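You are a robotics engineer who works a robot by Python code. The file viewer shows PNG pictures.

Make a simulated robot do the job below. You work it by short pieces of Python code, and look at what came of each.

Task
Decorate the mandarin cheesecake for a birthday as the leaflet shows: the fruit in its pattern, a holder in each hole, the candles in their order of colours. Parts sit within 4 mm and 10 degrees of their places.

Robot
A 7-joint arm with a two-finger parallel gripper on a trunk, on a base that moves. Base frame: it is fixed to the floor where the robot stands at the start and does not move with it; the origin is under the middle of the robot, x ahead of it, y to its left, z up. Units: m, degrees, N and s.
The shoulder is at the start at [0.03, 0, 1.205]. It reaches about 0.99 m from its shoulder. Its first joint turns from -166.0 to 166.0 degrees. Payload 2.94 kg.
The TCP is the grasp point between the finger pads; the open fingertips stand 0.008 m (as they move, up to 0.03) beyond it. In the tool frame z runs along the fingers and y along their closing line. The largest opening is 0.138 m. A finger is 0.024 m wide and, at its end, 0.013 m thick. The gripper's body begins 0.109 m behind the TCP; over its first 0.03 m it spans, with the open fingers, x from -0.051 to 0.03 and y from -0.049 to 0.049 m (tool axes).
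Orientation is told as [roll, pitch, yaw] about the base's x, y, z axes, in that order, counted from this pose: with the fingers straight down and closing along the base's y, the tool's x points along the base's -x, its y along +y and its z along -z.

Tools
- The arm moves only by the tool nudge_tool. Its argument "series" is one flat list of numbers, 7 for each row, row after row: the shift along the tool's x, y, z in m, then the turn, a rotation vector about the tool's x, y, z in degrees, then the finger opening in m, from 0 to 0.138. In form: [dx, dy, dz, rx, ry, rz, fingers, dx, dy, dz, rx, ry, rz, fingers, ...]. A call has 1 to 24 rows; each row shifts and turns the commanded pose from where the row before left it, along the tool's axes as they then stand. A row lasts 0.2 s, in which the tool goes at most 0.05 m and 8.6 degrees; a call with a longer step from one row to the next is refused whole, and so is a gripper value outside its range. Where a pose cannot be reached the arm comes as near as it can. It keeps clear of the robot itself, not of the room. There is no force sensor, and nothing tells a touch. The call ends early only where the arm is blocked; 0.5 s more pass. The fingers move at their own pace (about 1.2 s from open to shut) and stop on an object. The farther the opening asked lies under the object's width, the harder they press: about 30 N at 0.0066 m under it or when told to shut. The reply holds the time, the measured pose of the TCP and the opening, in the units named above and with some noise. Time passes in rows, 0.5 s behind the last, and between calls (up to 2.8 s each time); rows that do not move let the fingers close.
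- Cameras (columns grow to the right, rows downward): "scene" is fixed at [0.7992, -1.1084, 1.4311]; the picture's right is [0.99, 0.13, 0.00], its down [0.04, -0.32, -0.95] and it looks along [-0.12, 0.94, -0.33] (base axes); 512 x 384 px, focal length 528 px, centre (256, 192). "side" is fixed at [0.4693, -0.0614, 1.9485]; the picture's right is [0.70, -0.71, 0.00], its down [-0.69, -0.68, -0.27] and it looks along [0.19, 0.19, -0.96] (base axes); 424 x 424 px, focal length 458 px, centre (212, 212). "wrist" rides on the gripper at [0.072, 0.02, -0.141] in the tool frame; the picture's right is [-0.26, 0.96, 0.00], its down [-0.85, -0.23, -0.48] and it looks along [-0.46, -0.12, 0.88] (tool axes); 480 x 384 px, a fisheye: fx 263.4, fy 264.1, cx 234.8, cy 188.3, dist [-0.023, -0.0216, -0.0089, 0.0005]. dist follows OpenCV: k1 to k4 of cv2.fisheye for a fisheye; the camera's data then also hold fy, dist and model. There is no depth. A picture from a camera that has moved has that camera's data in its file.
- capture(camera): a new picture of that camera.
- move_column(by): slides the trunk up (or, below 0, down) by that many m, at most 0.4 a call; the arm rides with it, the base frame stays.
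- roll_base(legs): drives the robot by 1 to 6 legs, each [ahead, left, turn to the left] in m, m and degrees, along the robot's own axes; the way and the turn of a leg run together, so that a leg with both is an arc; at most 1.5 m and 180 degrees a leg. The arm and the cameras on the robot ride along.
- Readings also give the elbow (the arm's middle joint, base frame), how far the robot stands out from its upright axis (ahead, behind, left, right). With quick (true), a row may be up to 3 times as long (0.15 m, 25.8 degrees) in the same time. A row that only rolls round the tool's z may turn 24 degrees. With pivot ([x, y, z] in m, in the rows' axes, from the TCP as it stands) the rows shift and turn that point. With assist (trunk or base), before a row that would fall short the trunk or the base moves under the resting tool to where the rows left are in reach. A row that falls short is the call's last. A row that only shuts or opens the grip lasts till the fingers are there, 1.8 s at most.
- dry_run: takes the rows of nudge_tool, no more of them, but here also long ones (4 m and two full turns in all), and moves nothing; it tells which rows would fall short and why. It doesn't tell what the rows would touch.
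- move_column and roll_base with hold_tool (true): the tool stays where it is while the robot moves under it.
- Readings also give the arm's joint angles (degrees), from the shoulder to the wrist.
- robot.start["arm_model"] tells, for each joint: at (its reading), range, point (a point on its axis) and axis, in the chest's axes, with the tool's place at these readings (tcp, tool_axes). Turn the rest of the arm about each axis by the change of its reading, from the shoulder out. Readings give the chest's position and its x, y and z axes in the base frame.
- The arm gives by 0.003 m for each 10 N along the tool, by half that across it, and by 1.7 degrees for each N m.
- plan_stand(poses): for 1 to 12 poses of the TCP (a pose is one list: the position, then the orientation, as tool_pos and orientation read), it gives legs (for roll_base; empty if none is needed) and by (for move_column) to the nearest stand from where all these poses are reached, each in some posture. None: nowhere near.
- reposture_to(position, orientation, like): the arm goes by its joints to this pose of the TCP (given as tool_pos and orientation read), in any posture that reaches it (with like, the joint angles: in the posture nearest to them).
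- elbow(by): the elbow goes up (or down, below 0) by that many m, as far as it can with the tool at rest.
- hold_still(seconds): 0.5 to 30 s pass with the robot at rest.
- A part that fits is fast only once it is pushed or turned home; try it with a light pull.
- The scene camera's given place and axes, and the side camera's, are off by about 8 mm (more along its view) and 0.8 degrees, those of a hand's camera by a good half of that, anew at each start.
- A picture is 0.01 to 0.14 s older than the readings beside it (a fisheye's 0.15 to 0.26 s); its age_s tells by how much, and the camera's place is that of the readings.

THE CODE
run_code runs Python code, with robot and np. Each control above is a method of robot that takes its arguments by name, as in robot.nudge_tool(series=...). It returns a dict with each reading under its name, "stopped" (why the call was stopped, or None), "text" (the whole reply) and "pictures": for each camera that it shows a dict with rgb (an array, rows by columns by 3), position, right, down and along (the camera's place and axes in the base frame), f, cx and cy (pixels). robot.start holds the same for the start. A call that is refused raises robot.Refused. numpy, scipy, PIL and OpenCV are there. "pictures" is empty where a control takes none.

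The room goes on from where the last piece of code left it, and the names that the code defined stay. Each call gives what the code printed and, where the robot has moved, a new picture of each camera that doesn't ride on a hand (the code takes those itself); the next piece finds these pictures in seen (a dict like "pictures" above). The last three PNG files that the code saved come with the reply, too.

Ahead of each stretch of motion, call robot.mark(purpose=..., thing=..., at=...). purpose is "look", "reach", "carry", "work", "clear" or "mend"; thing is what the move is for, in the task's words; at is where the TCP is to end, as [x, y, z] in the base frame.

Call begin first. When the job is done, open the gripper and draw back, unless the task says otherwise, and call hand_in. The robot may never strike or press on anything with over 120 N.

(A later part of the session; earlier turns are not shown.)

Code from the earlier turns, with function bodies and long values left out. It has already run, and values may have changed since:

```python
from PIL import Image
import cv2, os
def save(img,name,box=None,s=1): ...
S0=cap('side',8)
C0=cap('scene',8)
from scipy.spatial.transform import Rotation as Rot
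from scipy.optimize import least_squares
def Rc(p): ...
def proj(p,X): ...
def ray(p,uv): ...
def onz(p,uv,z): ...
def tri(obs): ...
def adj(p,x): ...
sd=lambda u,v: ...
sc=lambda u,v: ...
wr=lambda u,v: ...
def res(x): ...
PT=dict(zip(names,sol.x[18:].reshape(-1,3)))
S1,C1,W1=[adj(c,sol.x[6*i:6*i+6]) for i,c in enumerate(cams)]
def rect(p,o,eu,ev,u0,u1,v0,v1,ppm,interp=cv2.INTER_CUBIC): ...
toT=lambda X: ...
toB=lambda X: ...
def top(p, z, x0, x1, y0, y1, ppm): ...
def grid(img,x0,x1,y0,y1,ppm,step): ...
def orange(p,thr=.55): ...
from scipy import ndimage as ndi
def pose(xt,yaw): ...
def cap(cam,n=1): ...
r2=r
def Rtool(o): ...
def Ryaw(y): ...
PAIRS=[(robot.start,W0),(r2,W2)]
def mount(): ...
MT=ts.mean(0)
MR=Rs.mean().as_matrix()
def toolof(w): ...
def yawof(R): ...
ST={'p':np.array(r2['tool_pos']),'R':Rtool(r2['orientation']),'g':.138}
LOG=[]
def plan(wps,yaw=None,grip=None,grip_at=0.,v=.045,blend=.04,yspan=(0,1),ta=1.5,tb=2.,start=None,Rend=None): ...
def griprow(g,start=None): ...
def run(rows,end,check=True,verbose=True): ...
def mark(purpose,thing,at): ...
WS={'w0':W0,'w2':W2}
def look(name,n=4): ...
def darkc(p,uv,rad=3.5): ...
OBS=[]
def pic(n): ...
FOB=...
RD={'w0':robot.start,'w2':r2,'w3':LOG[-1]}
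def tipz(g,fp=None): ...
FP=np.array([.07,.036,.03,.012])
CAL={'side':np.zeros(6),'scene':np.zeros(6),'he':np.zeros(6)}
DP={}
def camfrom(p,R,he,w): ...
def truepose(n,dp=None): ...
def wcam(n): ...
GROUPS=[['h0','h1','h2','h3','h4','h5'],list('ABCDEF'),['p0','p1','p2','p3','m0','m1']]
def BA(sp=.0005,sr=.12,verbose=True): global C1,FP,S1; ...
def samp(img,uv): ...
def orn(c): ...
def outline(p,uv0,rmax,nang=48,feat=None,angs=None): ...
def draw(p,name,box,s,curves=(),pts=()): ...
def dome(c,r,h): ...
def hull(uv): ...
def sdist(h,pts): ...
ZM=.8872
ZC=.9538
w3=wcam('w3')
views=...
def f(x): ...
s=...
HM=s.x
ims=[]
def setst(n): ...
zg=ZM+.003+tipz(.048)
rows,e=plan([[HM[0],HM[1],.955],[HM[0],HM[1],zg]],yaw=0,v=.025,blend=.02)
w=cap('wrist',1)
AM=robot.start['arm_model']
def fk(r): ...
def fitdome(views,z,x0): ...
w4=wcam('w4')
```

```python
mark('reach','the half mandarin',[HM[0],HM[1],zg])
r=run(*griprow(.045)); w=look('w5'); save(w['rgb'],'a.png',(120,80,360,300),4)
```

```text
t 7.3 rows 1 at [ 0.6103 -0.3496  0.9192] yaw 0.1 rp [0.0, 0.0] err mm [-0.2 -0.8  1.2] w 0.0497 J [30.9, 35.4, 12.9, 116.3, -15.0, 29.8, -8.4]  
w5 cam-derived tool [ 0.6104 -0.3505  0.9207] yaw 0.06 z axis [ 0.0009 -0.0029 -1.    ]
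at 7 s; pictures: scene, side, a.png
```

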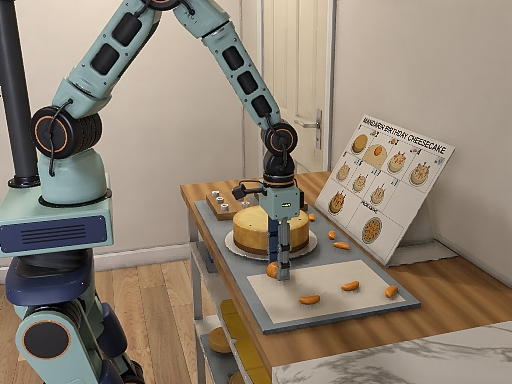

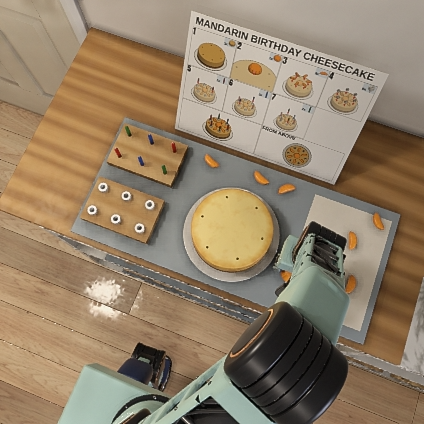

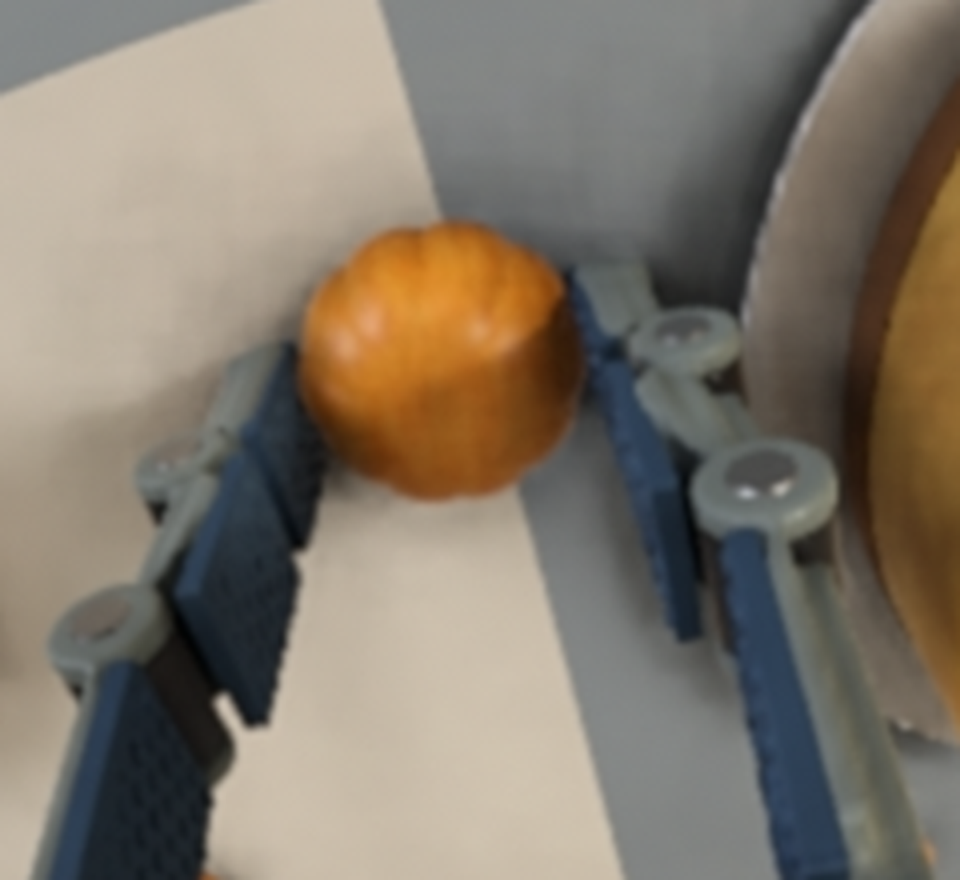

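```python
def est(r,w=None):
    ps=[np.array(r['tool_pos']),fk(r)[0]]; Rs=[Rtool(r['orientation']),fk(r)[1]]
    if w is not None: p,R=toolof(w); ps.append(p); Rs.append(R)
    return np.mean(ps,0),Rot.from_matrix(np.array(Rs)).mean().as_matrix()
def run(rows,end,check=True,verbose=True):
    assert len(rows)<=24,len(rows)
    ser=[float(x) for r in rows for x in r]
    if check:
        d=robot.dry_run(series=ser)
        if 'every row is in reach' not in d['text']: raise RuntimeError(d['text'])
    r=robot.nudge_tool(series=ser); LOG.append(r)
    ST.update(end); p,R=est(r); r['cmd']=dict(end)
    if verbose: print('t',r['time_s'],'rows',len(rows),'at',toT(p),'yaw %.1f'%yawof(R),'err mm',(toT(p-end['p'])*1e3).round(1),'deg',np.degrees(toT(Rot.from_matrix(R@end['R'].T).as_rotvec())).round(2),'w',r['gripper_width'],'J',r['joint angles'],'STOP' if r['stopped'] else '',r['stopped'] or '')
    if r['stopped']: print(r['text']); raise RuntimeError('stopped')
    return r
def toolof0(w):
    R=Rc(w)@MR.T; return w['position']-R@MT,R
def toolof(w):
    return w['est'] if 'est' in w else toolof0(w)
def look(name,n=4):
    w=cap('wrist',n); w['g']=LOG[-1]['gripper_width']; WS[name]=w; PAIRS.append((LOG[-1],w)); RD[name]=LOG[-1]
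    w['est']=est(LOG[-1],w); return w
RD['w4']=LOG[-2]; RD['w5']=LOG[-1]
for n in WS: WS[n]['est']=est(RD[n],WS[n]); print(n,toT(WS[n]['est'][0]))
ST['p']=toB([.6106,-.3496,.9199]); ST['R']=Ryaw(.08); ST['g']=.045
CC=toT(np.mean([PT['h%d'%i] for i in range(6)],0)); print(CC)
zp=ZC+(.9199-ZM)
mark('carry','the half mandarin',[CC[0],CC[1],zp])
rows,e=plan([[.6106,-.3496,1.025],[CC[0],CC[1],1.025],[CC[0],CC[1],zp+.012]],yaw=0,v=.04,blend=.04,tb=3)
r=run(rows,e); w=look('w6'); save(w['rgb'],'a.png',None,2.5)
```

```text
w0 [ 0.4324 -0.0083  1.1762]
w2 [ 0.579  -0.0348  1.1761]
w3 [ 0.6086 -0.3624  0.9851]
w4 [ 0.6099 -0.3499  0.9187]
w5 [ 0.6106 -0.3501  0.9201]
[ 0.6452 -0.1896  0.9538]
t 9.5 rows 9 at [ 0.6456 -0.1883  0.9987] yaw 0.1 err mm [0.4 1.3 0.2] deg [0.1  0.22 0.09] w 0.0497 J [15.1, 26.9, 20.3, 114.0, -13.5, 41.6, 12.3]
at 10 s; pictures: scene, side, a.png
```

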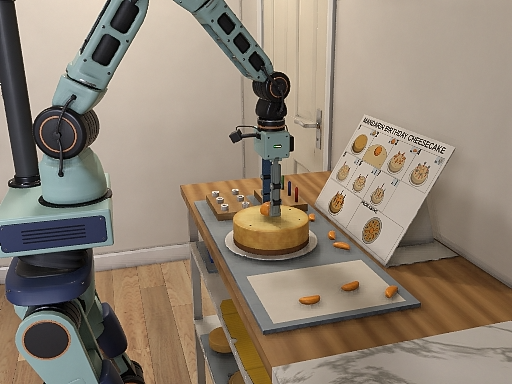

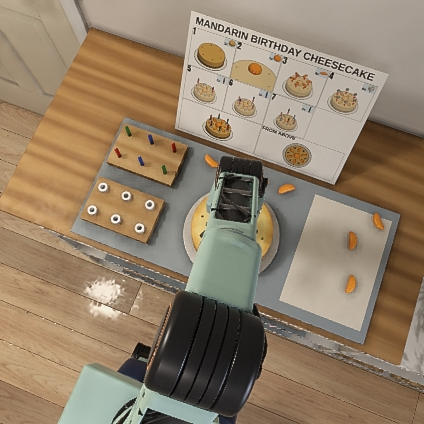

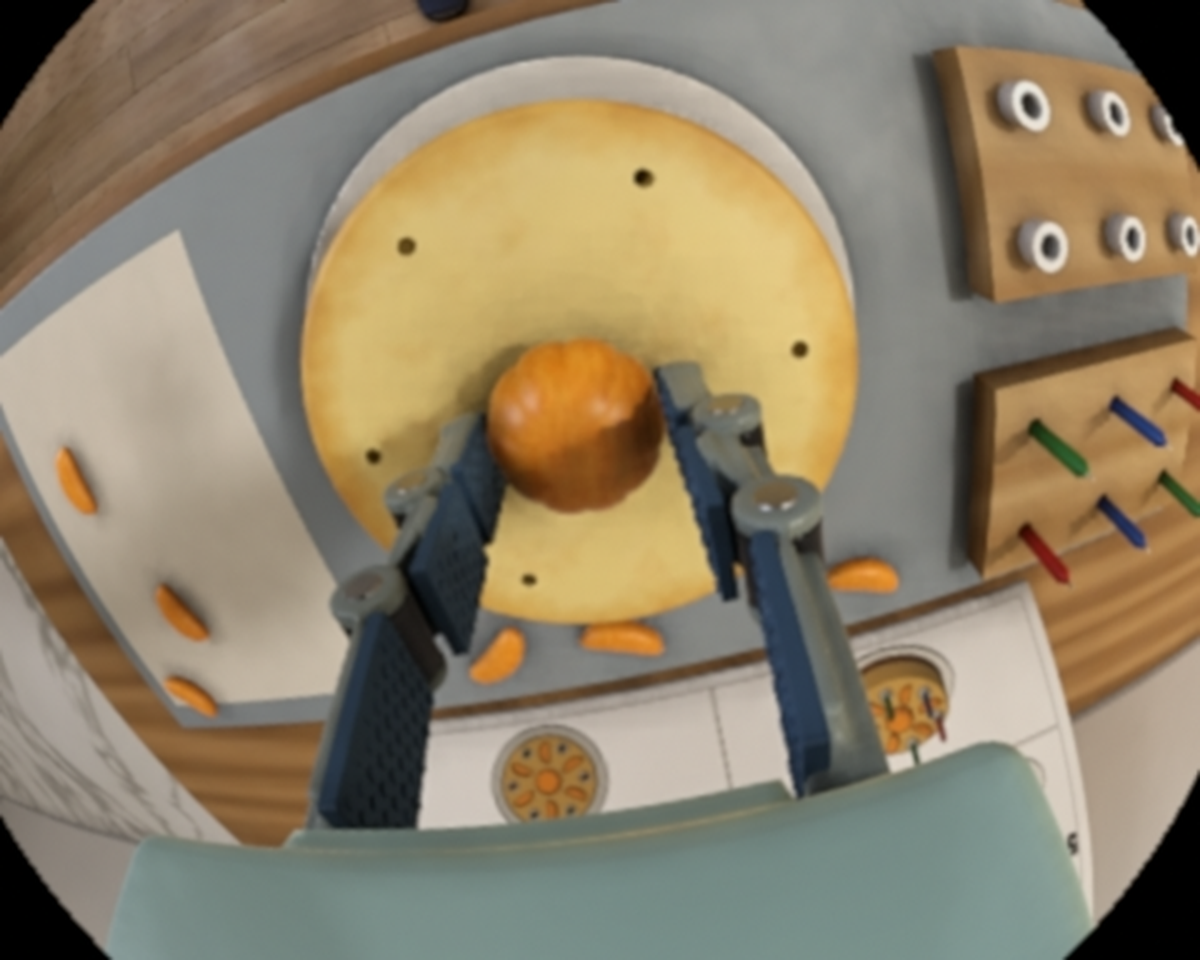

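```python
def addholes(n,which,show=True):
    c=wcam(n)
    for i in which:
        X=PT['h%d'%i]; uv=proj(c,X)[0]; dist=np.linalg.norm(X-c['position']); rad=263*.0022/dist+2.0
        q=darkc(WS[n],uv,rad)
        if show: print(n,i,uv.round(1),(q-uv).round(2))
        OBS[:]=[o for o in OBS if not(o[0]==n and o[1]=='h%d'%i)]
        OBS.append([n,'h%d'%i,q,.25])
addholes('w6',[1,2,3,4,5])
for n,o in {'F':(1026,106),'E':(1112,113),'C':(1047,247),'B':(1129,238),'p3':(179,229),'l0':(1028,582)}.items(): OBS.append(['w6',n,np.array(o)/2.5,.8])
s=BA(sp=.0005,sr=.1)
CC=toT(np.mean([PT['h%d'%i] for i in range(6)],0)); print(CC,toT(PT['p3']))
w6=wcam('w6'); p6,R6=truepose('w6'); print(toT(p6))
o=outline(w6,(230.5,170),42); x,e_=fitdome([(w6,o)],toT(p6)[2]-.0327,CC[:2]); print(x,e_,x-toT(p6)[:2])
C6=adj(cap('scene',4),CAL['scene'])
hh=toB(dome([x[0],x[1],toT(p6)[2]-.0327],HM[2],HM[3]))
a=draw(w6,None,(185,125,275,215),7,[(hull(proj(w6,hh)),(0,255,0))],[(o,(0,0,255))]); b=draw(C6,None,(250,185,295,230),14,[(hull(proj(C6,hh)),(0,255,0))])
Image.fromarray(np.hstack([a,b])).save('a.png')
L0,L1,L2,L3=[PT[k] for k in('l0','l1','l2','l3')]
lu=(L1-L0+L3-L2); lu/=np.linalg.norm(lu); lv=(L0-L2+L1-L3); lv-=lu*(lv@lu); lv/=np.linalg.norm(lv)
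save(rect(w6,L2,lu,lv,.27,.36,.21,.30,9000),'b.png')
```

```text
w6 1 [209.1 234.1] [ 2.57 -2.17]
w6 2 [146.7 184.7] [ 2.76 -2.02]
w6 3 [159.3 100.3] [ 3.42 -1.78]
w6 4 [255.4  72.7] [ 1.85 -1.62]
w6 5 [318.3 142. ] [ 1.66 -2.08]
cost 39.92979223362942 {'side': 0.37, 'scene': 0.46, 'w0': 0.69, 'w2': 0.56, 'w3': 0.32, 'w6': 0.43, 'fing': 0.53, 'prior': 0.61, 'pose': 0.99, 'g': 0.15}
side [-1.09  5.15 -2.67  0.24  0.2   0.41]
scene [-1.55  4.58 -5.73  0.09  0.87  0.4 ]
he [ 3.51  2.29  0.53 -0.23 -0.07 -0.29]
FP [0.0692 0.0367 0.03   0.012 ] [np.float64(0.0079), np.float64(0.0284), np.float64(0.0298), np.float64(0.0299), np.float64(0.0294), np.float64(0.0284)]
w0 [ 0.26  0.01 -0.06 -0.03  0.01 -0.01]
w2 [-0.44  0.41 -0.03  0.01  0.    0.09]
w3 [-0.58  0.17 -0.74 -0.   -0.01  0.04]
w6 [ 1.05 -1.03  1.4   0.02  0.   -0.06]
[ 0.6453 -0.1889  0.953 ] [ 0.5408 -0.3445  0.8861]
[ 0.6457 -0.1892  1.0001]
[ 0.6443 -0.1897] 11.252015619090743 [-0.0015 -0.0005]
at 10 s; pictures: a.png, b.png
```

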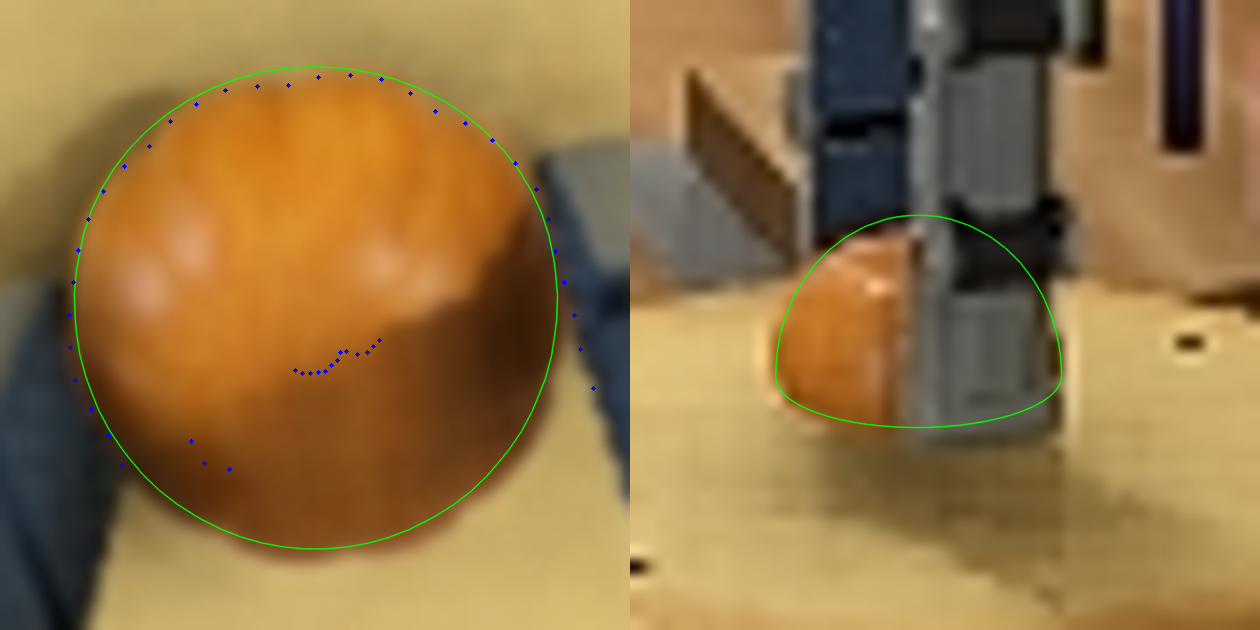

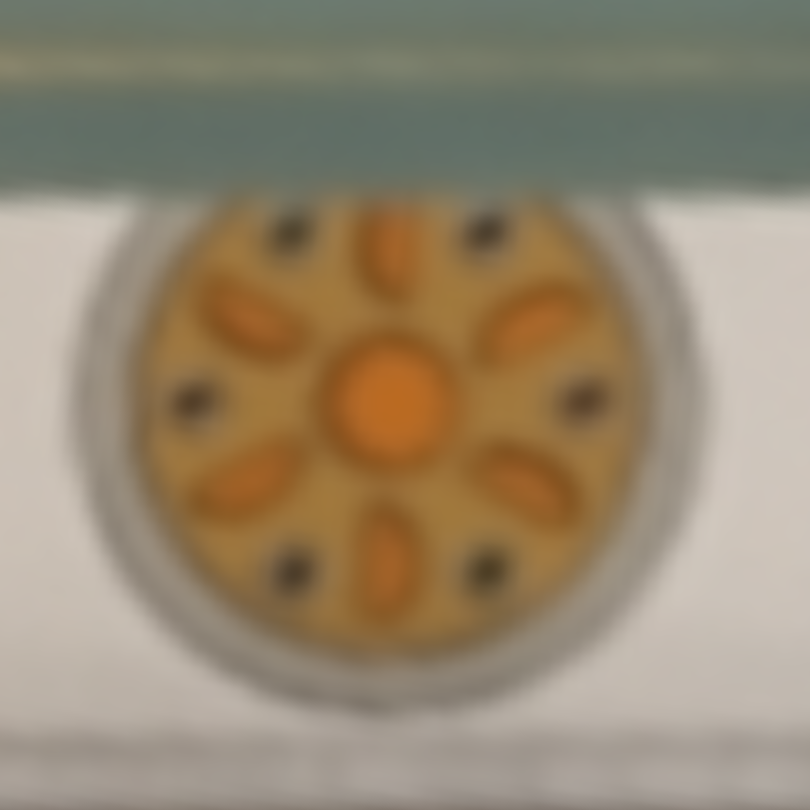

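```python
w=cap('wrist',4); print(toT(toolof0(w)[0]),toT(toolof0(WS['w6'])[0]),w['age_s'])
for o in OBS:
    if o[0]=='w6' and o[1][0]=='h': print(o[1],o[2],darkc(w,o[2],5)-o[2])
w=cap('wrist',1); 
for o in OBS:
    if o[0]=='w6' and o[1][0]=='h': print(o[1],o[2],darkc(w,o[2],5)-o[2])
```

```text
[ 0.6444 -0.1871  0.9988] [ 0.6444 -0.1871  0.9988] 0.241
h1 [211.6788 231.9547] [ 0.0023 -0.0099]
h2 [149.4087 182.6628] [ 0.0063 -0.0008]
h3 [162.7157  98.5597] [-0.0072  0.0071]
h4 [257.198   71.0868] [ 0.0005 -0.0035]
h5 [320.0022 139.8709] [-0.0041 -0.0003]
h1 [211.6788 231.9547] [ 0.0023 -0.0097]
h2 [149.4087 182.6628] [ 0.0051 -0.0036]
h3 [162.7157  98.5597] [-0.0085 -0.0053]
h4 [257.198   71.0868] [-0.0012  0.0074]
h5 [320.0022 139.8709] [-0.0089  0.0046]
at 10 s; pictures: none, as the robot has not moved
```

```python
def hold(t=.5):
    r=robot.hold_still(seconds=t); LOG.append(r); r['cmd']={k:ST[k] for k in('p','R','g')}; p,R=est(r)
    print('hold t',r['time_s'],toT(p),'err mm',(toT(p-ST['p'])*1e3).round(1),'deg',np.degrees(toT(Rot.from_matrix(R@ST['R'].T).as_rotvec())).round(2),'w',r['gripper_width']); return r
hold(); w=look('w7'); addholes('w7',[1,2,3,4,5])
SIG={'w2':3,'w3':6,'w4':6,'w6':6}
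def BA(sp=.0004,sr=.08,verbose=True):
    global FP,S1,C1
    wn=[n for n in WS if any(o[0]==n for o in OBS) or any(f[1]==n for f in FOB)]
    pn=sorted(set(o[1] for o in OBS)); pi={n:i for i,n in enumerate(pn)}
    by={}
    for o in OBS: by.setdefault(o[0],[]).append(o)
    by={k:(np.array([pi[o[1]] for o in v]),np.array([o[2] for o in v]),np.array([o[3] for o in v])) for k,v in by.items()}
    base={n:toolof(WS[n]) for n in wn}; sg_=np.array([SIG.get(n,1) for n in wn])[:,None]
    x0=np.r_[CAL['side'],CAL['scene'],CAL['he'],FP,np.ravel([DP.get(n,np.zeros(6)) for n in wn]),np.ravel([PT[n] for n in pn])]
    def f(x,parts=False):
        cs={'side':adj(S0,x[:6]),'scene':adj(C0,x[6:12])}; he=x[12:18]; fp=x[18:22]; dp=x[22:22+6*len(wn)].reshape(-1,6); X=x[22+6*len(wn):].reshape(-1,3); tp={}
        for i,n in enumerate(wn):
            tp[n]=(base[n][0]+dp[i,:3],Rot.from_rotvec(dp[i,3:]).as_matrix()@base[n][1]); cs[n]=camfrom(*tp[n],he,WS[n])
        out={}
        for k,(ix,uv,sg) in by.items(): out[k]=((proj(cs[k],X[ix])-uv)/sg[:,None]).ravel()
        fr=[]
        for c,n,sx,sy,ou,uv,sg in FOB:
            g=WS[n]['g']; q=tp[n][0]+tp[n][1]@np.array([sx*fp[3],sy*(g/2+ou*.013),tipz(g,fp)])
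            fr+=list((proj(cs[n] if c=='w' else cs[c],q)[0]-uv)/sg)
        out['fing']=np.array(fr)
        pr=[x[0:3]/.006,x[3:6]/.0105,x[6:9]/.006,x[9:12]/.0105,he[:3]/.0035,he[3:]/.006,[(fp[0]-.07)/.02,(fp[1]-.036)/.03,(fp[2]-.03)/.0007,(tipz(.138,fp)-.008)/.0005,(fp[3]-.012)/.0005]]
        out['prior']=np.concatenate(pr)
        out['pose']=np.r_[(dp[:,:3]/sp/sg_).ravel(),(dp[:,3:]/np.radians(sr)/sg_**.7).ravel()]
        gs=[]
        for g in GROUPS:
            z=np.array([X[pi[n],2] for n in g if n in pi]); gs+=list((z-z.mean())/.0003)
        out['g']=np.array(gs)
        return out if parts else np.concatenate(list(out.values()))
    s=least_squares(f,x0,loss='soft_l1',f_scale=1.5,x_scale=.001,ftol=1e-5); x=s.x
    CAL['side'],CAL['scene'],CAL['he']=x[:6],x[6:12],x[12:18]; FP=x[18:22]
    for i,n in enumerate(wn): DP[n]=x[22+6*i:28+6*i]
    for n,X in zip(pn,x[22+6*len(wn):].reshape(-1,3)): PT[n]=X
    S1,C1=adj(S0,CAL['side']),adj(C0,CAL['scene'])
    k=np.array([1e3]*3+[57.3]*3)
    if verbose:
        print('cost',s.cost,{a:round(float(np.sqrt(np.mean(b**2))),2) for a,b in f(x,True).items()})
        for a in CAL: print(a,(CAL[a]*k).round(2))
        print('FP',FP)
        for n in wn: print(n,(DP[n]*k).round(2))
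    return s
s=BA()
CC=toT(np.mean([PT['h%d'%i] for i in range(6)],0)); print(CC,toT(PT['p3']),toT(truepose('w7')[0]),toT(ST['p']))
```

```text
hold t 10.0 [ 0.6462 -0.189   0.9995] err mm [1.  0.6 1. ] deg [0.08 0.18 0.03] w 0.0497
w7 1 [210.7 232.6] [0.24 0.95]
w7 2 [148.4 183.3] [-0.16  0.75]
w7 3 [161.5  99.1] [-0.1   0.46]
w7 4 [256.5  71.6] [0.47 0.04]
w7 5 [319.4 140.5] [0.81 0.57]
cost 31.55116052093065 {'side': 0.36, 'scene': 0.45, 'w0': 0.68, 'w2': 0.51, 'w3': 0.29, 'w6': 0.39, 'w7': 0.18, 'fing': 0.49, 'prior': 0.62, 'pose': 0.39, 'g': 0.17}
side [-1.28  4.46 -3.    0.29  0.17  0.41]
scene [-2.59  5.77 -6.64  0.16  0.79  0.4 ]
he [ 3.73  2.41  0.73 -0.21 -0.16 -0.24]
FP [0.0699 0.0361 0.03   0.012 ]
w0 [ 0.2   0.1   0.09 -0.01 -0.01  0.01]
w2 [-0.97  0.61  0.52 -0.03 -0.05  0.12]
w3 [-0.68  0.44 -0.1   0.06 -0.02  0.07]
w6 [ 1.03 -1.08  2.62  0.09  0.1  -0.04]
w7 [-0.09 -0.19 -0.17 -0.    0.01 -0.01]
[ 0.6453 -0.1888  0.954 ] [ 0.541  -0.3442  0.8872] [ 0.6455 -0.1886  0.9992] [ 0.6452 -0.1896  0.9985]
at 10 s; pictures: scene, side
```

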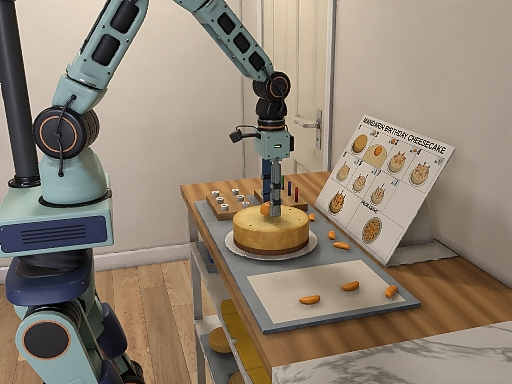

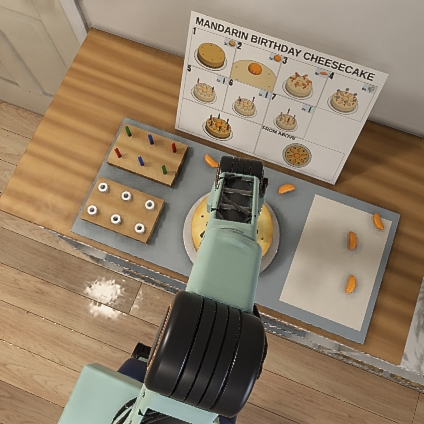

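```python
def sync(n,k=1.):
    p,R=truepose(n); ST['p']=ST['p']+k*(p-ST['p'])
    dv=Rot.from_matrix(R@ST['R'].T).as_rotvec(); ST['R']=Rot.from_rotvec(k*dv).as_matrix()@ST['R']
def still(rows_end,n=2):
    rows,e=rows_end; return rows+[[0,0,0,0,0,0,e['g']]]*n,e
sync('w7',.8); ZC=.954
zp=ZC+.0327-.0004
mark('carry','the half mandarin',[CC[0]+.0006,CC[1],zp])
r=run(*plan([[CC[0]+.0006,CC[1],zp]],yaw=0,v=.01,ta=1,tb=2))
mark('clear','the half mandarin',[CC[0],CC[1],1.03])
r=run(*griprow(.064)); w=look('w8'); save(w['rgb'],'b.png',(100,20,380,280),3)
SEG={1:[.7965,-.0825,64.],2:[.7984,-.210,62.],3:[.7983,-.275,-53.],4:[.7955,-.504,41.],5:[.7307,-.460,12.5],6:[.6314,-.486,-4.]}
mark('reach','a mandarin segment',[SEG[2][0],SEG[2][1],.955])
rows,e=still(plan([[CC[0],CC[1],1.04],[SEG[2][0],SEG[2][1],1.04],[SEG[2][0],SEG[2][1],.955]],yaw=62,grip=.034,grip_at=.25,v=.04,blend=[.02,.04],yspan=(.1,.85),tb=3))
r=run(rows,e); w=look('w9'); save(w['rgb'],'a.png',None,2.5)
```

```text
t 10.9 rows 3 at [ 0.6476 -0.1891  0.9874] yaw 0.0 err mm [ 1.7 -0.3  1.1] deg [0.09 0.21 0.04] w 0.0497 J [14.7, 28.3, 19.7, 114.0, -14.2, 40.2, 12.8]  
t 11.4 rows 1 at [ 0.6477 -0.1891  0.9873] yaw 0.0 err mm [ 1.8 -0.3  1. ] deg [0.08 0.21 0.04] w 0.0647 J [14.6, 28.4, 19.6, 113.9, -14.2, 40.2, 12.8]  
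t 14.3 rows 14 at [ 0.8005 -0.2093  0.9554] yaw 62.0 err mm [2.1 0.7 0.4] deg [ 0.23  0.2  -0.04] w 0.0334 J [17.8, 52.8, 28.4, 78.1, -26.9, 56.0, -46.7]
at 14 s; pictures: scene, side, b.png, a.png
```

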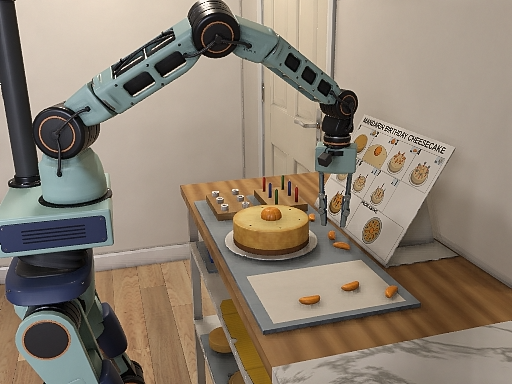

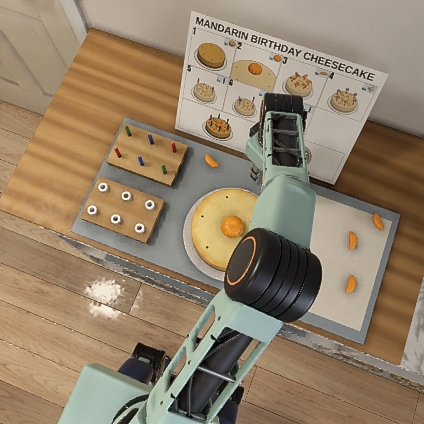

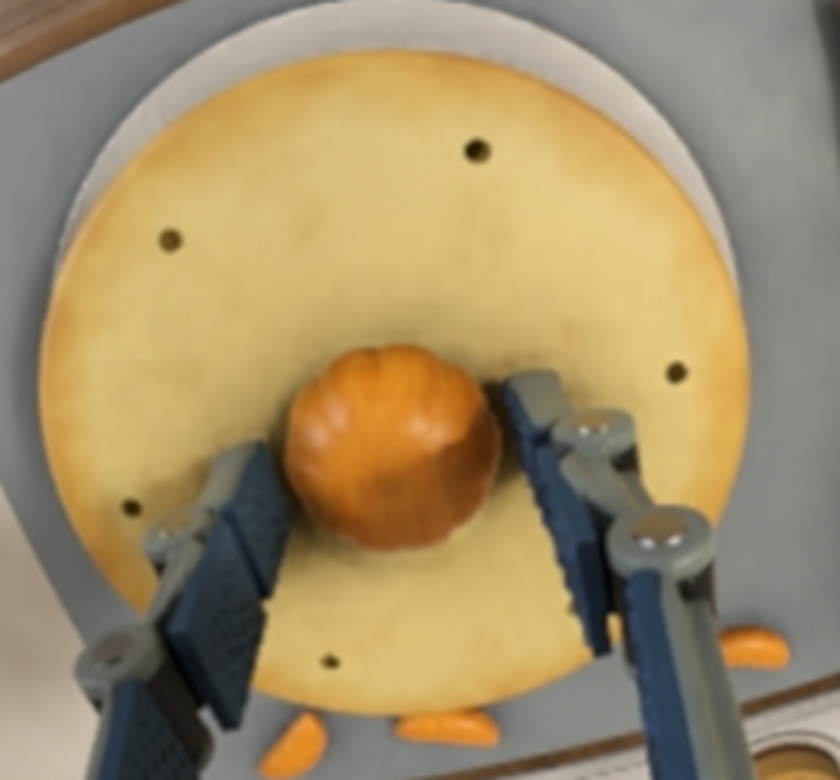

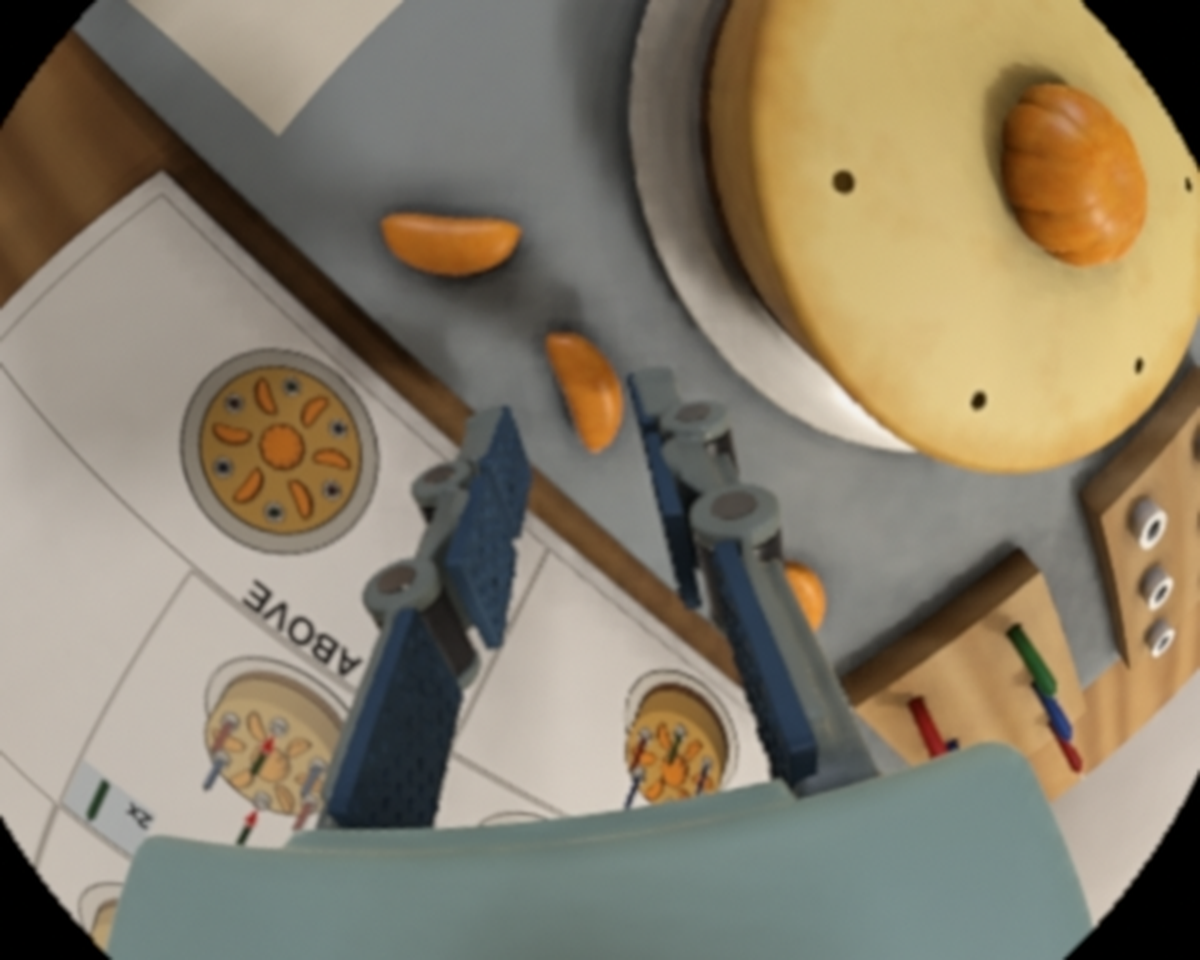

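```python
addholes('w8',[1,2,3,4,5]); addholes('w9',[0,1,5])
for n,o in {'p0':(279,135),'l1':(163,170),'C':(1153,524),'B':(1160,589),'A':(1163,641)}.items(): OBS.append(['w9',n,np.array(o)/2.5,.7])
s=BA()
L0,L1,L2,L3=[PT[k] for k in('l0','l1','l2','l3')]
lu=(L1-L0+L3-L2); lu/=np.linalg.norm(lu); lv=(L0-L2+L1-L3); lv-=lu*(lv@lu); lv/=np.linalg.norm(lv)
w9=wcam('w9'); LO=L1-lu*.42-lv*.297
LF=rect(w9,LO,lu,lv,.27,.35,.21,.29,12000); save(np.clip(LF*1.3,0,255),'a.png')
save(w9['rgb'],'b.png',(200,120,270,200),12)
for n in ['h0','h1','h2','h3','h4','h5','A','F','p0','p3','l0','l1']: print(n,toT(PT[n]))
```

```text
w8 1 [210.2 240.4] [0.08 0.35]
w8 2 [144.2 189. ] [-0.29  0.34]
w8 3 [157.1 100. ] [-0.16  0.22]
w8 4 [258.9  70.2] [-0.02 -0.  ]
w8 5 [325.4 144.1] [0.08 0.25]
w9 0 [390.6 160.2] [0.9  0.11]
w9 1 [336.3  71.7] [1.24 1.21]
w9 5 [455.2 145.7] [0.45 0.57]
cost 36.652815520810464 {'side': 0.35, 'scene': 0.46, 'w0': 0.7, 'w2': 0.52, 'w3': 0.31, 'w6': 0.41, 'w7': 0.17, 'w8': 0.18, 'w9': 0.54, 'fing': 0.51, 'prior': 0.68, 'pose': 0.4, 'g': 0.17}
side [-0.4   5.1  -3.74  0.26  0.22  0.46]
scene [-1.67  8.05 -7.15  0.16  0.8   0.46]
he [ 3.84  2.38  0.64 -0.21 -0.17 -0.28]
FP [0.0701 0.0359 0.03   0.012 ]
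w0 [ 0.22  0.01  0.04 -0.03 -0.    0.01]
w2 [-1.07  0.54  0.36 -0.04 -0.05  0.14]
w3 [-0.61  0.81  0.05  0.04  0.04  0.09]
w6 [ 0.88 -0.84  2.72  0.04  0.08 -0.02]
w7 [-0.2  -0.02 -0.08 -0.    0.01  0.01]
w8 [-0.17  0.19 -0.22  0.01  0.01  0.  ]
w9 [ 0.28 -0.3   0.2   0.01  0.   -0.01]
h0 [ 0.7065 -0.1528  0.9544]
h1 [ 0.7066 -0.2238  0.9544]
h2 [ 0.6453 -0.2596  0.9544]
h3 [ 0.5838 -0.2243  0.9543]
h4 [ 0.5835 -0.1535  0.9544]
h5 [ 0.6449 -0.1176  0.9545]
A [0.6335 0.1308 0.9218]
F [0.5743 0.0104 0.9217]
p0 [ 0.8108 -0.3437  0.8877]
p3 [ 0.541  -0.3439  0.8877]
l0 [0.8507 0.0411 0.8863]
l1 [ 0.8523 -0.3791  0.882 ]
at 14 s; pictures: a.png, b.png
```

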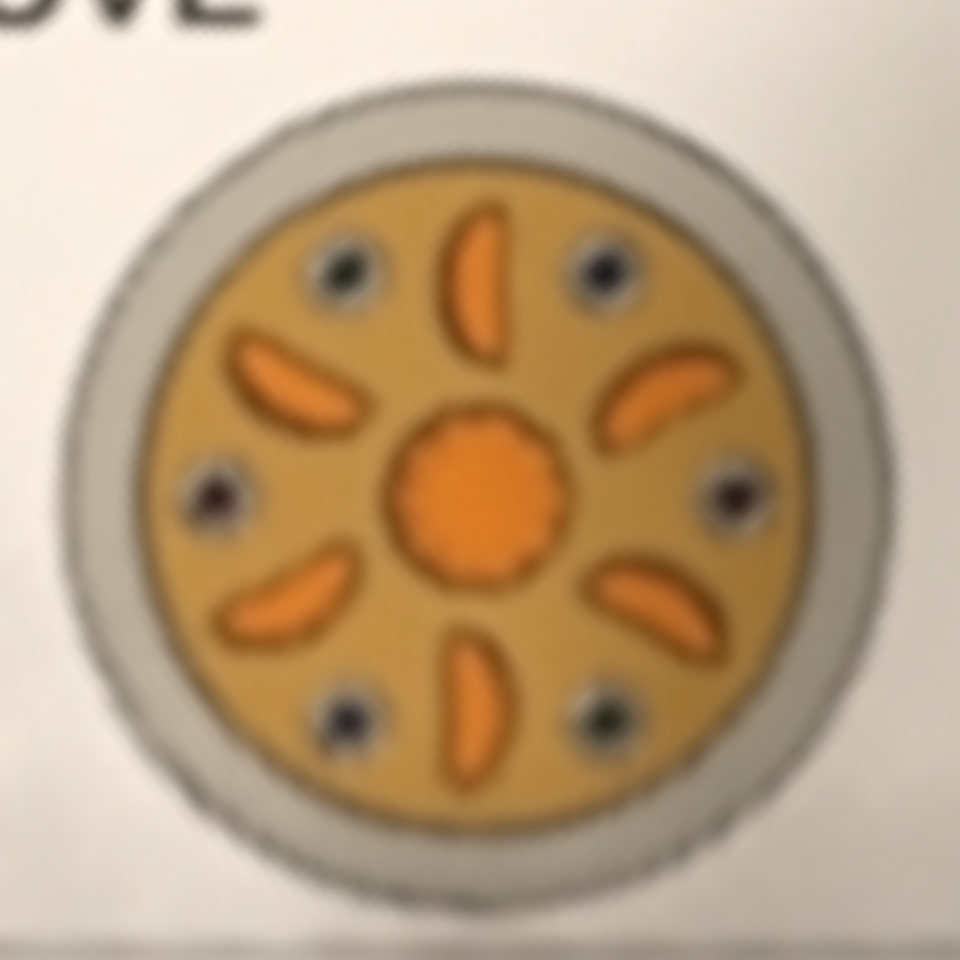

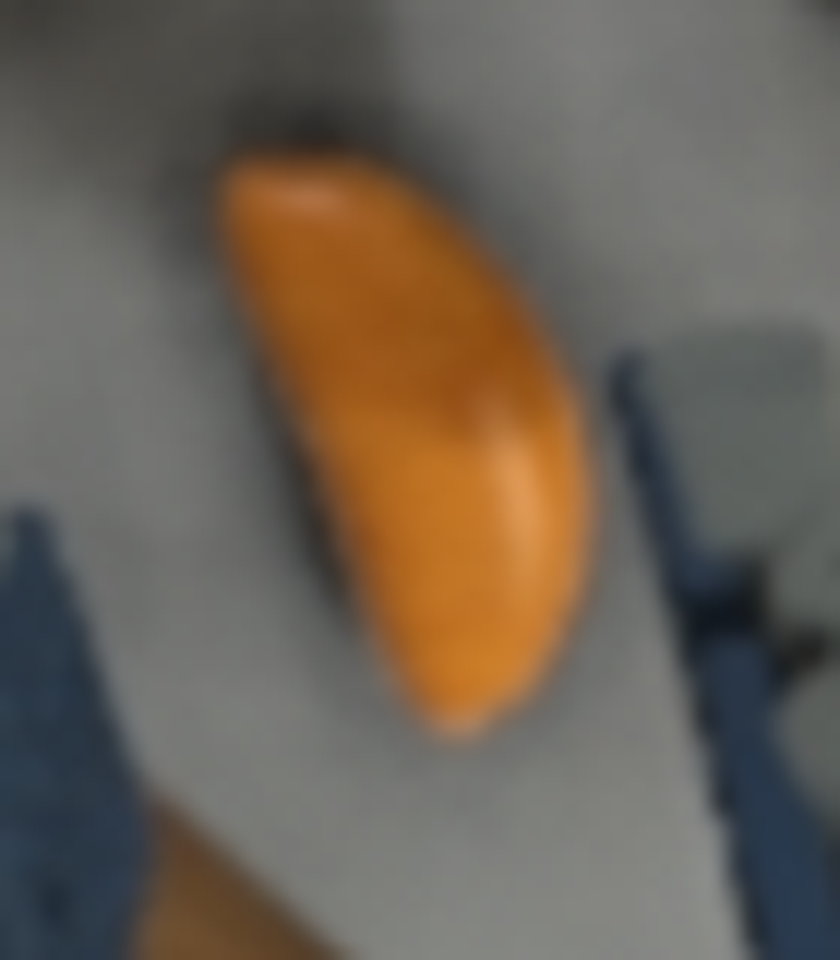

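```python
dots=np.array([(346,272),(605,272),(735,497),(606,720),(347,720),(216,496)],float)
lfp={'rgb':LF}
dots=np.array([darkc(lfp,d,24) for d in dots]); print(dots)
HA=np.radians([30,-30,-90,-150,150,90]); RH=.071
Hm,_=cv2.findHomography(np.c_[RH*np.cos(HA),RH*np.sin(HA)],dots)
for d,a in zip(dots,HA): c=samp(LF,d[None])[0]; print(round(np.degrees(a)),c.round(0),(c/c.sum()).round(2))
rr_,tt_=np.meshgrid(np.arange(0,.1,.0001),np.arange(.03,-.03,-.0001))
ims=[]
for k in range(6):
    a=np.radians(60*k); xy=np.stack([rr_*np.cos(a)-tt_*np.sin(a),rr_*np.sin(a)+tt_*np.cos(a)],-1)
    uv=cv2.perspectiveTransform(xy.reshape(-1,1,2),Hm).reshape(xy.shape); ims.append(samp(LF,uv))
AV=np.mean(ims,0); im=np.clip(AV*1.3,0,255).astype(np.uint8).copy()
for x in range(0,1000,100): cv2.line(im,(x,0),(x,600),(0,200,255),1)
for y in range(0,600,100): cv2.line(im,(0,y),(1000,y),(0,200,255),1)
Image.fromarray(im).save('a.png')
for im_ in ims:
    g=im_[...,1]/np.median(im_[...,1]); m=ndi.binary_fill_holes((im_[...,1]/im_[...,0]<.66)); lab,n=ndi.label(m); m=lab==lab[300,580]
    P_=np.c_[rr_[m],tt_[m]]; w_,e_=np.linalg.eigh(np.cov(P_.T)); print(P_.mean(0),P_.min(0),P_.max(0),(np.degrees(np.arctan2(e_[1,1],e_[0,1]))+90)%180-90)
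a=draw(C1,None,(296,278,364,310),14); b=draw(C1,None,(322,226,390,258),14)
Image.fromarray(np.vstack([a,b])).save('b.png')
a=draw(WS['w9'],None,(145,70,220,125),10); b=draw(WS['w3'],None,(90,165,165,220),10)
Image.fromarray(np.hstack([a,b])).save('c.png')
```

```text
[[346.0498 272.9166]
 [604.849  273.2033]
 [736.1999 497.8974]
 [605.9064 720.302 ]
 [348.1649 721.4044]
 [216.0689 496.4032]]
30 [30. 31. 23.] [0.36 0.37 0.27]
-30 [24. 22. 24.] [0.34 0.32 0.34]
-90 [34. 23. 17.] [0.46 0.3  0.24]
-150 [33. 32. 23.] [0.38 0.36 0.26]
150 [38. 33. 32.] [0.36 0.32 0.31]
90 [40. 26. 21.] [0.46 0.3  0.25]
[ 0.0577 -0.0006] [ 0.036  -0.0097] [0.0798 0.0102] 0.03641920821885947
[ 0.0577 -0.0006] [ 0.0369 -0.0099] [0.0789 0.0105] 0.373749049131078
[0.0581 0.0001] [ 0.0366 -0.0091] [0.0797 0.0115] -0.4433467020582498
[ 0.0586 -0.0005] [ 0.0368 -0.0098] [0.0807 0.0108] -0.4829451773910023
[ 0.0587 -0.0008] [ 0.0374 -0.0108] [0.0804 0.0111] -0.9151963584367877
[ 0.0583 -0.0009] [ 0.0359 -0.0105] [0.0802 0.0105] -0.2229528274419863
at 14 s; pictures: a.png, b.png, c.png
```

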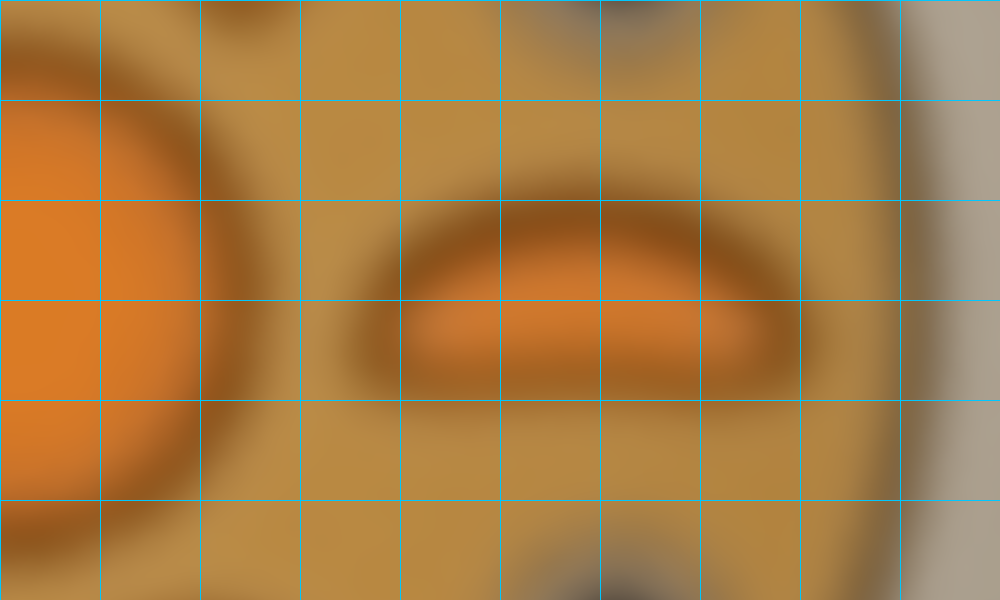

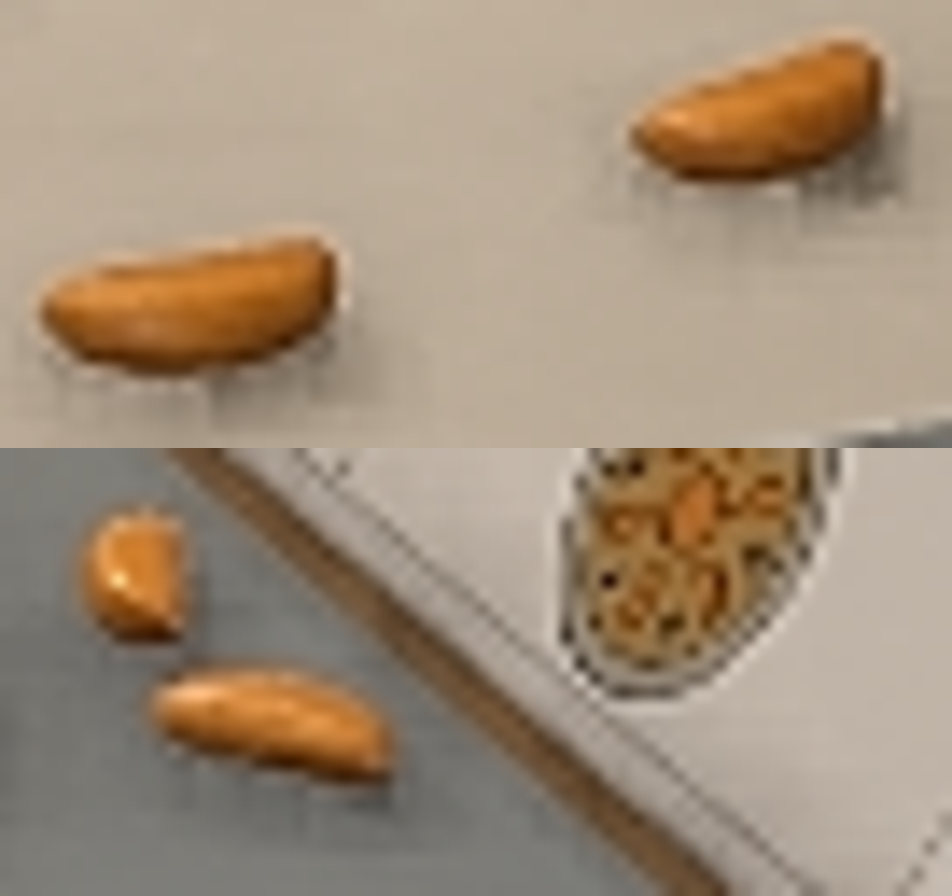

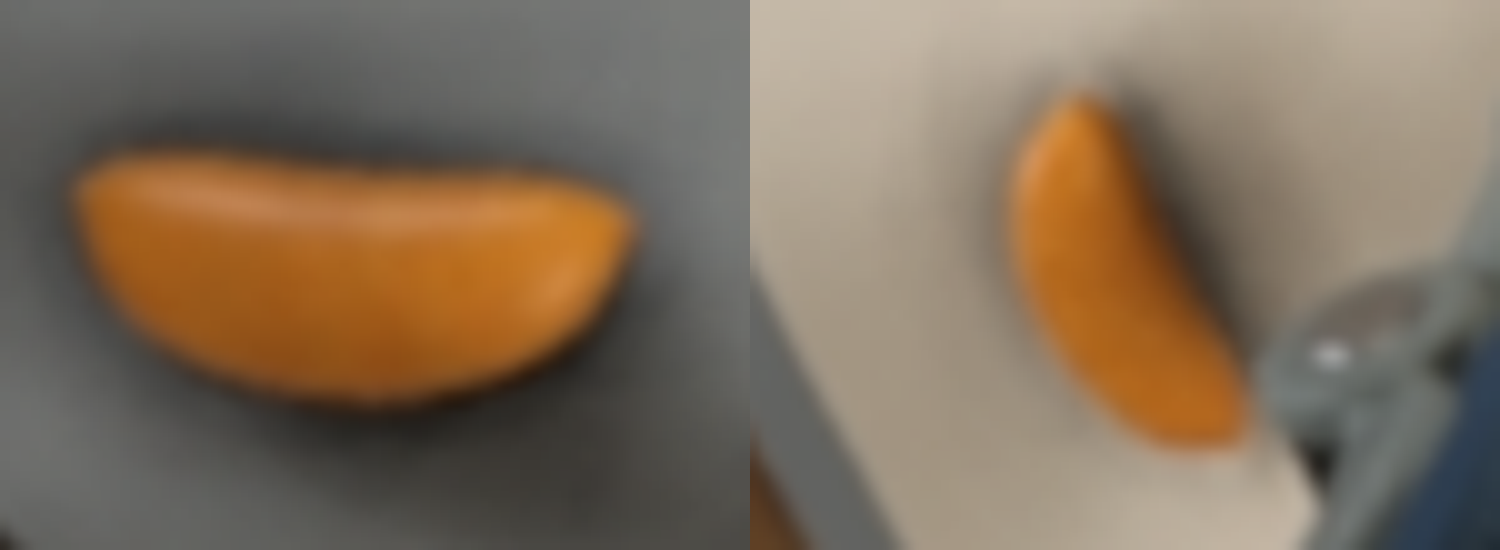

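```python
SH=np.array([.022,.009,.0065,.006,.5,.5])
def segpts(sh=None):
    Lh,a0,b0,k,p,q=SH if sh is None else sh
    t=np.sin(np.linspace(-np.pi/2,np.pi/2,31))[:,None]; a=np.linspace(0,2*np.pi,20,endpoint=False)[None]; e=np.maximum(1-t*t,0)
    return np.c_[(t*Lh+0*a).ravel(),(-k*t*t+a0*e**p*np.cos(a)).ravel(),(b0+b0*e**q*np.sin(a)).ravel()]
def place(P,x,z):
    # x = (x', y', angle of local +x); the convex back is local +y
    return toB(P@Rot.from_euler('z',x[2],degrees=True).as_matrix().T+[x[0],x[1],z])
def resamp(h,n):
    s=np.r_[0,np.cumsum(np.linalg.norm(np.diff(h,axis=0),axis=1))]; t=np.linspace(0,s[-1],n,endpoint=False)
    f=lambda t:np.c_[np.interp(t%s[-1],s,h[:,0]),np.interp(t%s[-1],s,h[:,1])]
    q=f(t); d=f(t+.8)-f(t-.8); nr=np.c_[d[:,1],-d[:,0]]; nr/=np.linalg.norm(nr,axis=1)[:,None]
    if np.mean(np.sum(nr*(q-q.mean(0)),1))<0: nr=-nr
    return q,nr
fRG=lambda c:c[...,0]-c[...,1]
def edges(p,h,rng=3,n=48,feat=fRG,ming=3.):
    q,nr=resamp(h,n); out=[]; tt=np.arange(-rng-2,rng+2,.1)
    for a,b in zip(q,nr):
        f=feat(samp(p['rgb'],a+tt[:,None]*b)); g=-ndi.gaussian_filter1d(f,5,order=1,mode='nearest')*10; g[:20]=0; g[-20:]=0; i=np.argmax(g)
        if g[i]>ming and 20<i<len(tt)-21: out.append(a+tt[i]*b)
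    return np.array(out)
def njac(f,st): return lambda x:np.array([(f(x+e)-f(x-e))/(2*e.sum()) for e in np.diag(st)]).T
def fitseg(views,x0,z,rngs=(5,3,2)):
    x=np.array(x0,float); P=segpts()
    for rng in rngs:
        E=[edges(p,hull(proj(p,place(P,x,z))),rng) for p in views]
        f=lambda x:np.concatenate([sdist(hull(proj(p,place(P,x,z))),e) for p,e in zip(views,E)])
        s=least_squares(f,x,jac=njac(f,[1e-4,1e-4,.3]),x_scale=[.001,.001,3],loss='soft_l1',f_scale=.4); x=s.x
    return x,E,np.sqrt(np.mean(s.fun**2))
def showfit(p,Xs,E=None,half=40,s=8):
    hs=[hull(proj(p,X)) for X in Xs]; c=hs[0].mean(0).astype(int)
    return draw(p,None,(c[0]-half,c[1]-half,c[0]+half,c[1]+half),s,[(h,(0,255,0)) for h in hs],[] if E is None else [(E,(0,0,255))])
ZM=.8875; ZC=.9544
SG={1:[.7965,-.081,64.],2:[.7984,-.209,62.],3:[.7983,-.274,-53.],4:[.7955,-.503,41.],5:[.7307,-.459,192.5],6:[.6314,-.485,176.]}
VW={2:[wcam('w9'),C1,S1],3:[wcam('w9'),wcam('w7'),C1,S1],5:[wcam('w7'),C1,S1],6:[wcam('w7'),wcam('w3'),C1,S1],4:[wcam('w7'),C1,S1],1:[wcam('w2'),wcam('w0'),S1]}
for k in SG: SG[k],E,e=fitseg(VW[k],SG[k],ZM,(3,2)); print(k,SG[k],e)
for it in range(2):
    ks=[2,3,5,6]; P=segpts(); EE={k:[edges(p,hull(proj(p,place(P,SG[k],ZM))),2) for p in VW[k]] for k in ks}
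    def f(x):
        P=segpts(x[:6]); return np.concatenate([sdist(hull(proj(p,place(P,x[6+3*i:9+3*i],ZM))),e) for i,k in enumerate(ks) for p,e in zip(VW[k],EE[k])])
    st=np.r_[[1e-4]*4,.01,.01,[1e-4,1e-4,.3]*4]
    s=least_squares(f,np.r_[SH,np.ravel([SG[k] for k in ks])],jac=njac(f,st),x_scale=st*10,loss='soft_l1',f_scale=.4,max_nfev=20); SH=s.x[:6]
    for i,k in enumerate(ks): SG[k]=s.x[6+3*i:9+3*i]
    print(SH,np.sqrt(np.mean(s.fun**2)))
P=segpts(); print(P.min(0),P.max(0),SG)
Image.fromarray(np.vstack([np.hstack([showfit(VW[k][0],[place(P,SG[k],ZM)],EE[k][0],36,8) for k in(2,3)]),np.hstack([showfit(C1,[place(P,SG[k],ZM)],EE[k][-2],18,16) for k in(2,6)])])).save('a.png')
```

```text
1 [ 0.7951 -0.0782 67.9664] 0.2441681645022117
2 [ 0.7975 -0.206  66.6835] 0.2710896739453897
3 [  0.7975  -0.272  -49.8088] 0.40864956754281195
4 [ 0.7962 -0.5005 39.6697] 0.21650306730494426
5 [  0.7321  -0.4601 196.5184] 0.2395760977039462
6 [  0.6323  -0.4863 179.7578] 0.28893533009564415
[0.0213 0.0089 0.0069 0.0053 0.3451 0.3993] 0.20279558156624358
[0.0212 0.0089 0.0069 0.0053 0.3424 0.3883] 0.19871790499189768
[-0.0212 -0.0096  0.    ] [0.0212 0.0089 0.0138] {1: array([ 0.7951, -0.0782, 67.9664]), 2: array([ 0.7973, -0.2061, 66.6397]), 3: array([  0.7974,  -0.2719, -49.9159]), 4: array([ 0.7962, -0.5005, 39.6697]), 5: array([  0.7321,  -0.46  , 196.7384]), 6: array([  0.6322,  -0.4862, 180.    ])}
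at 14 s; pictures: a.png
```

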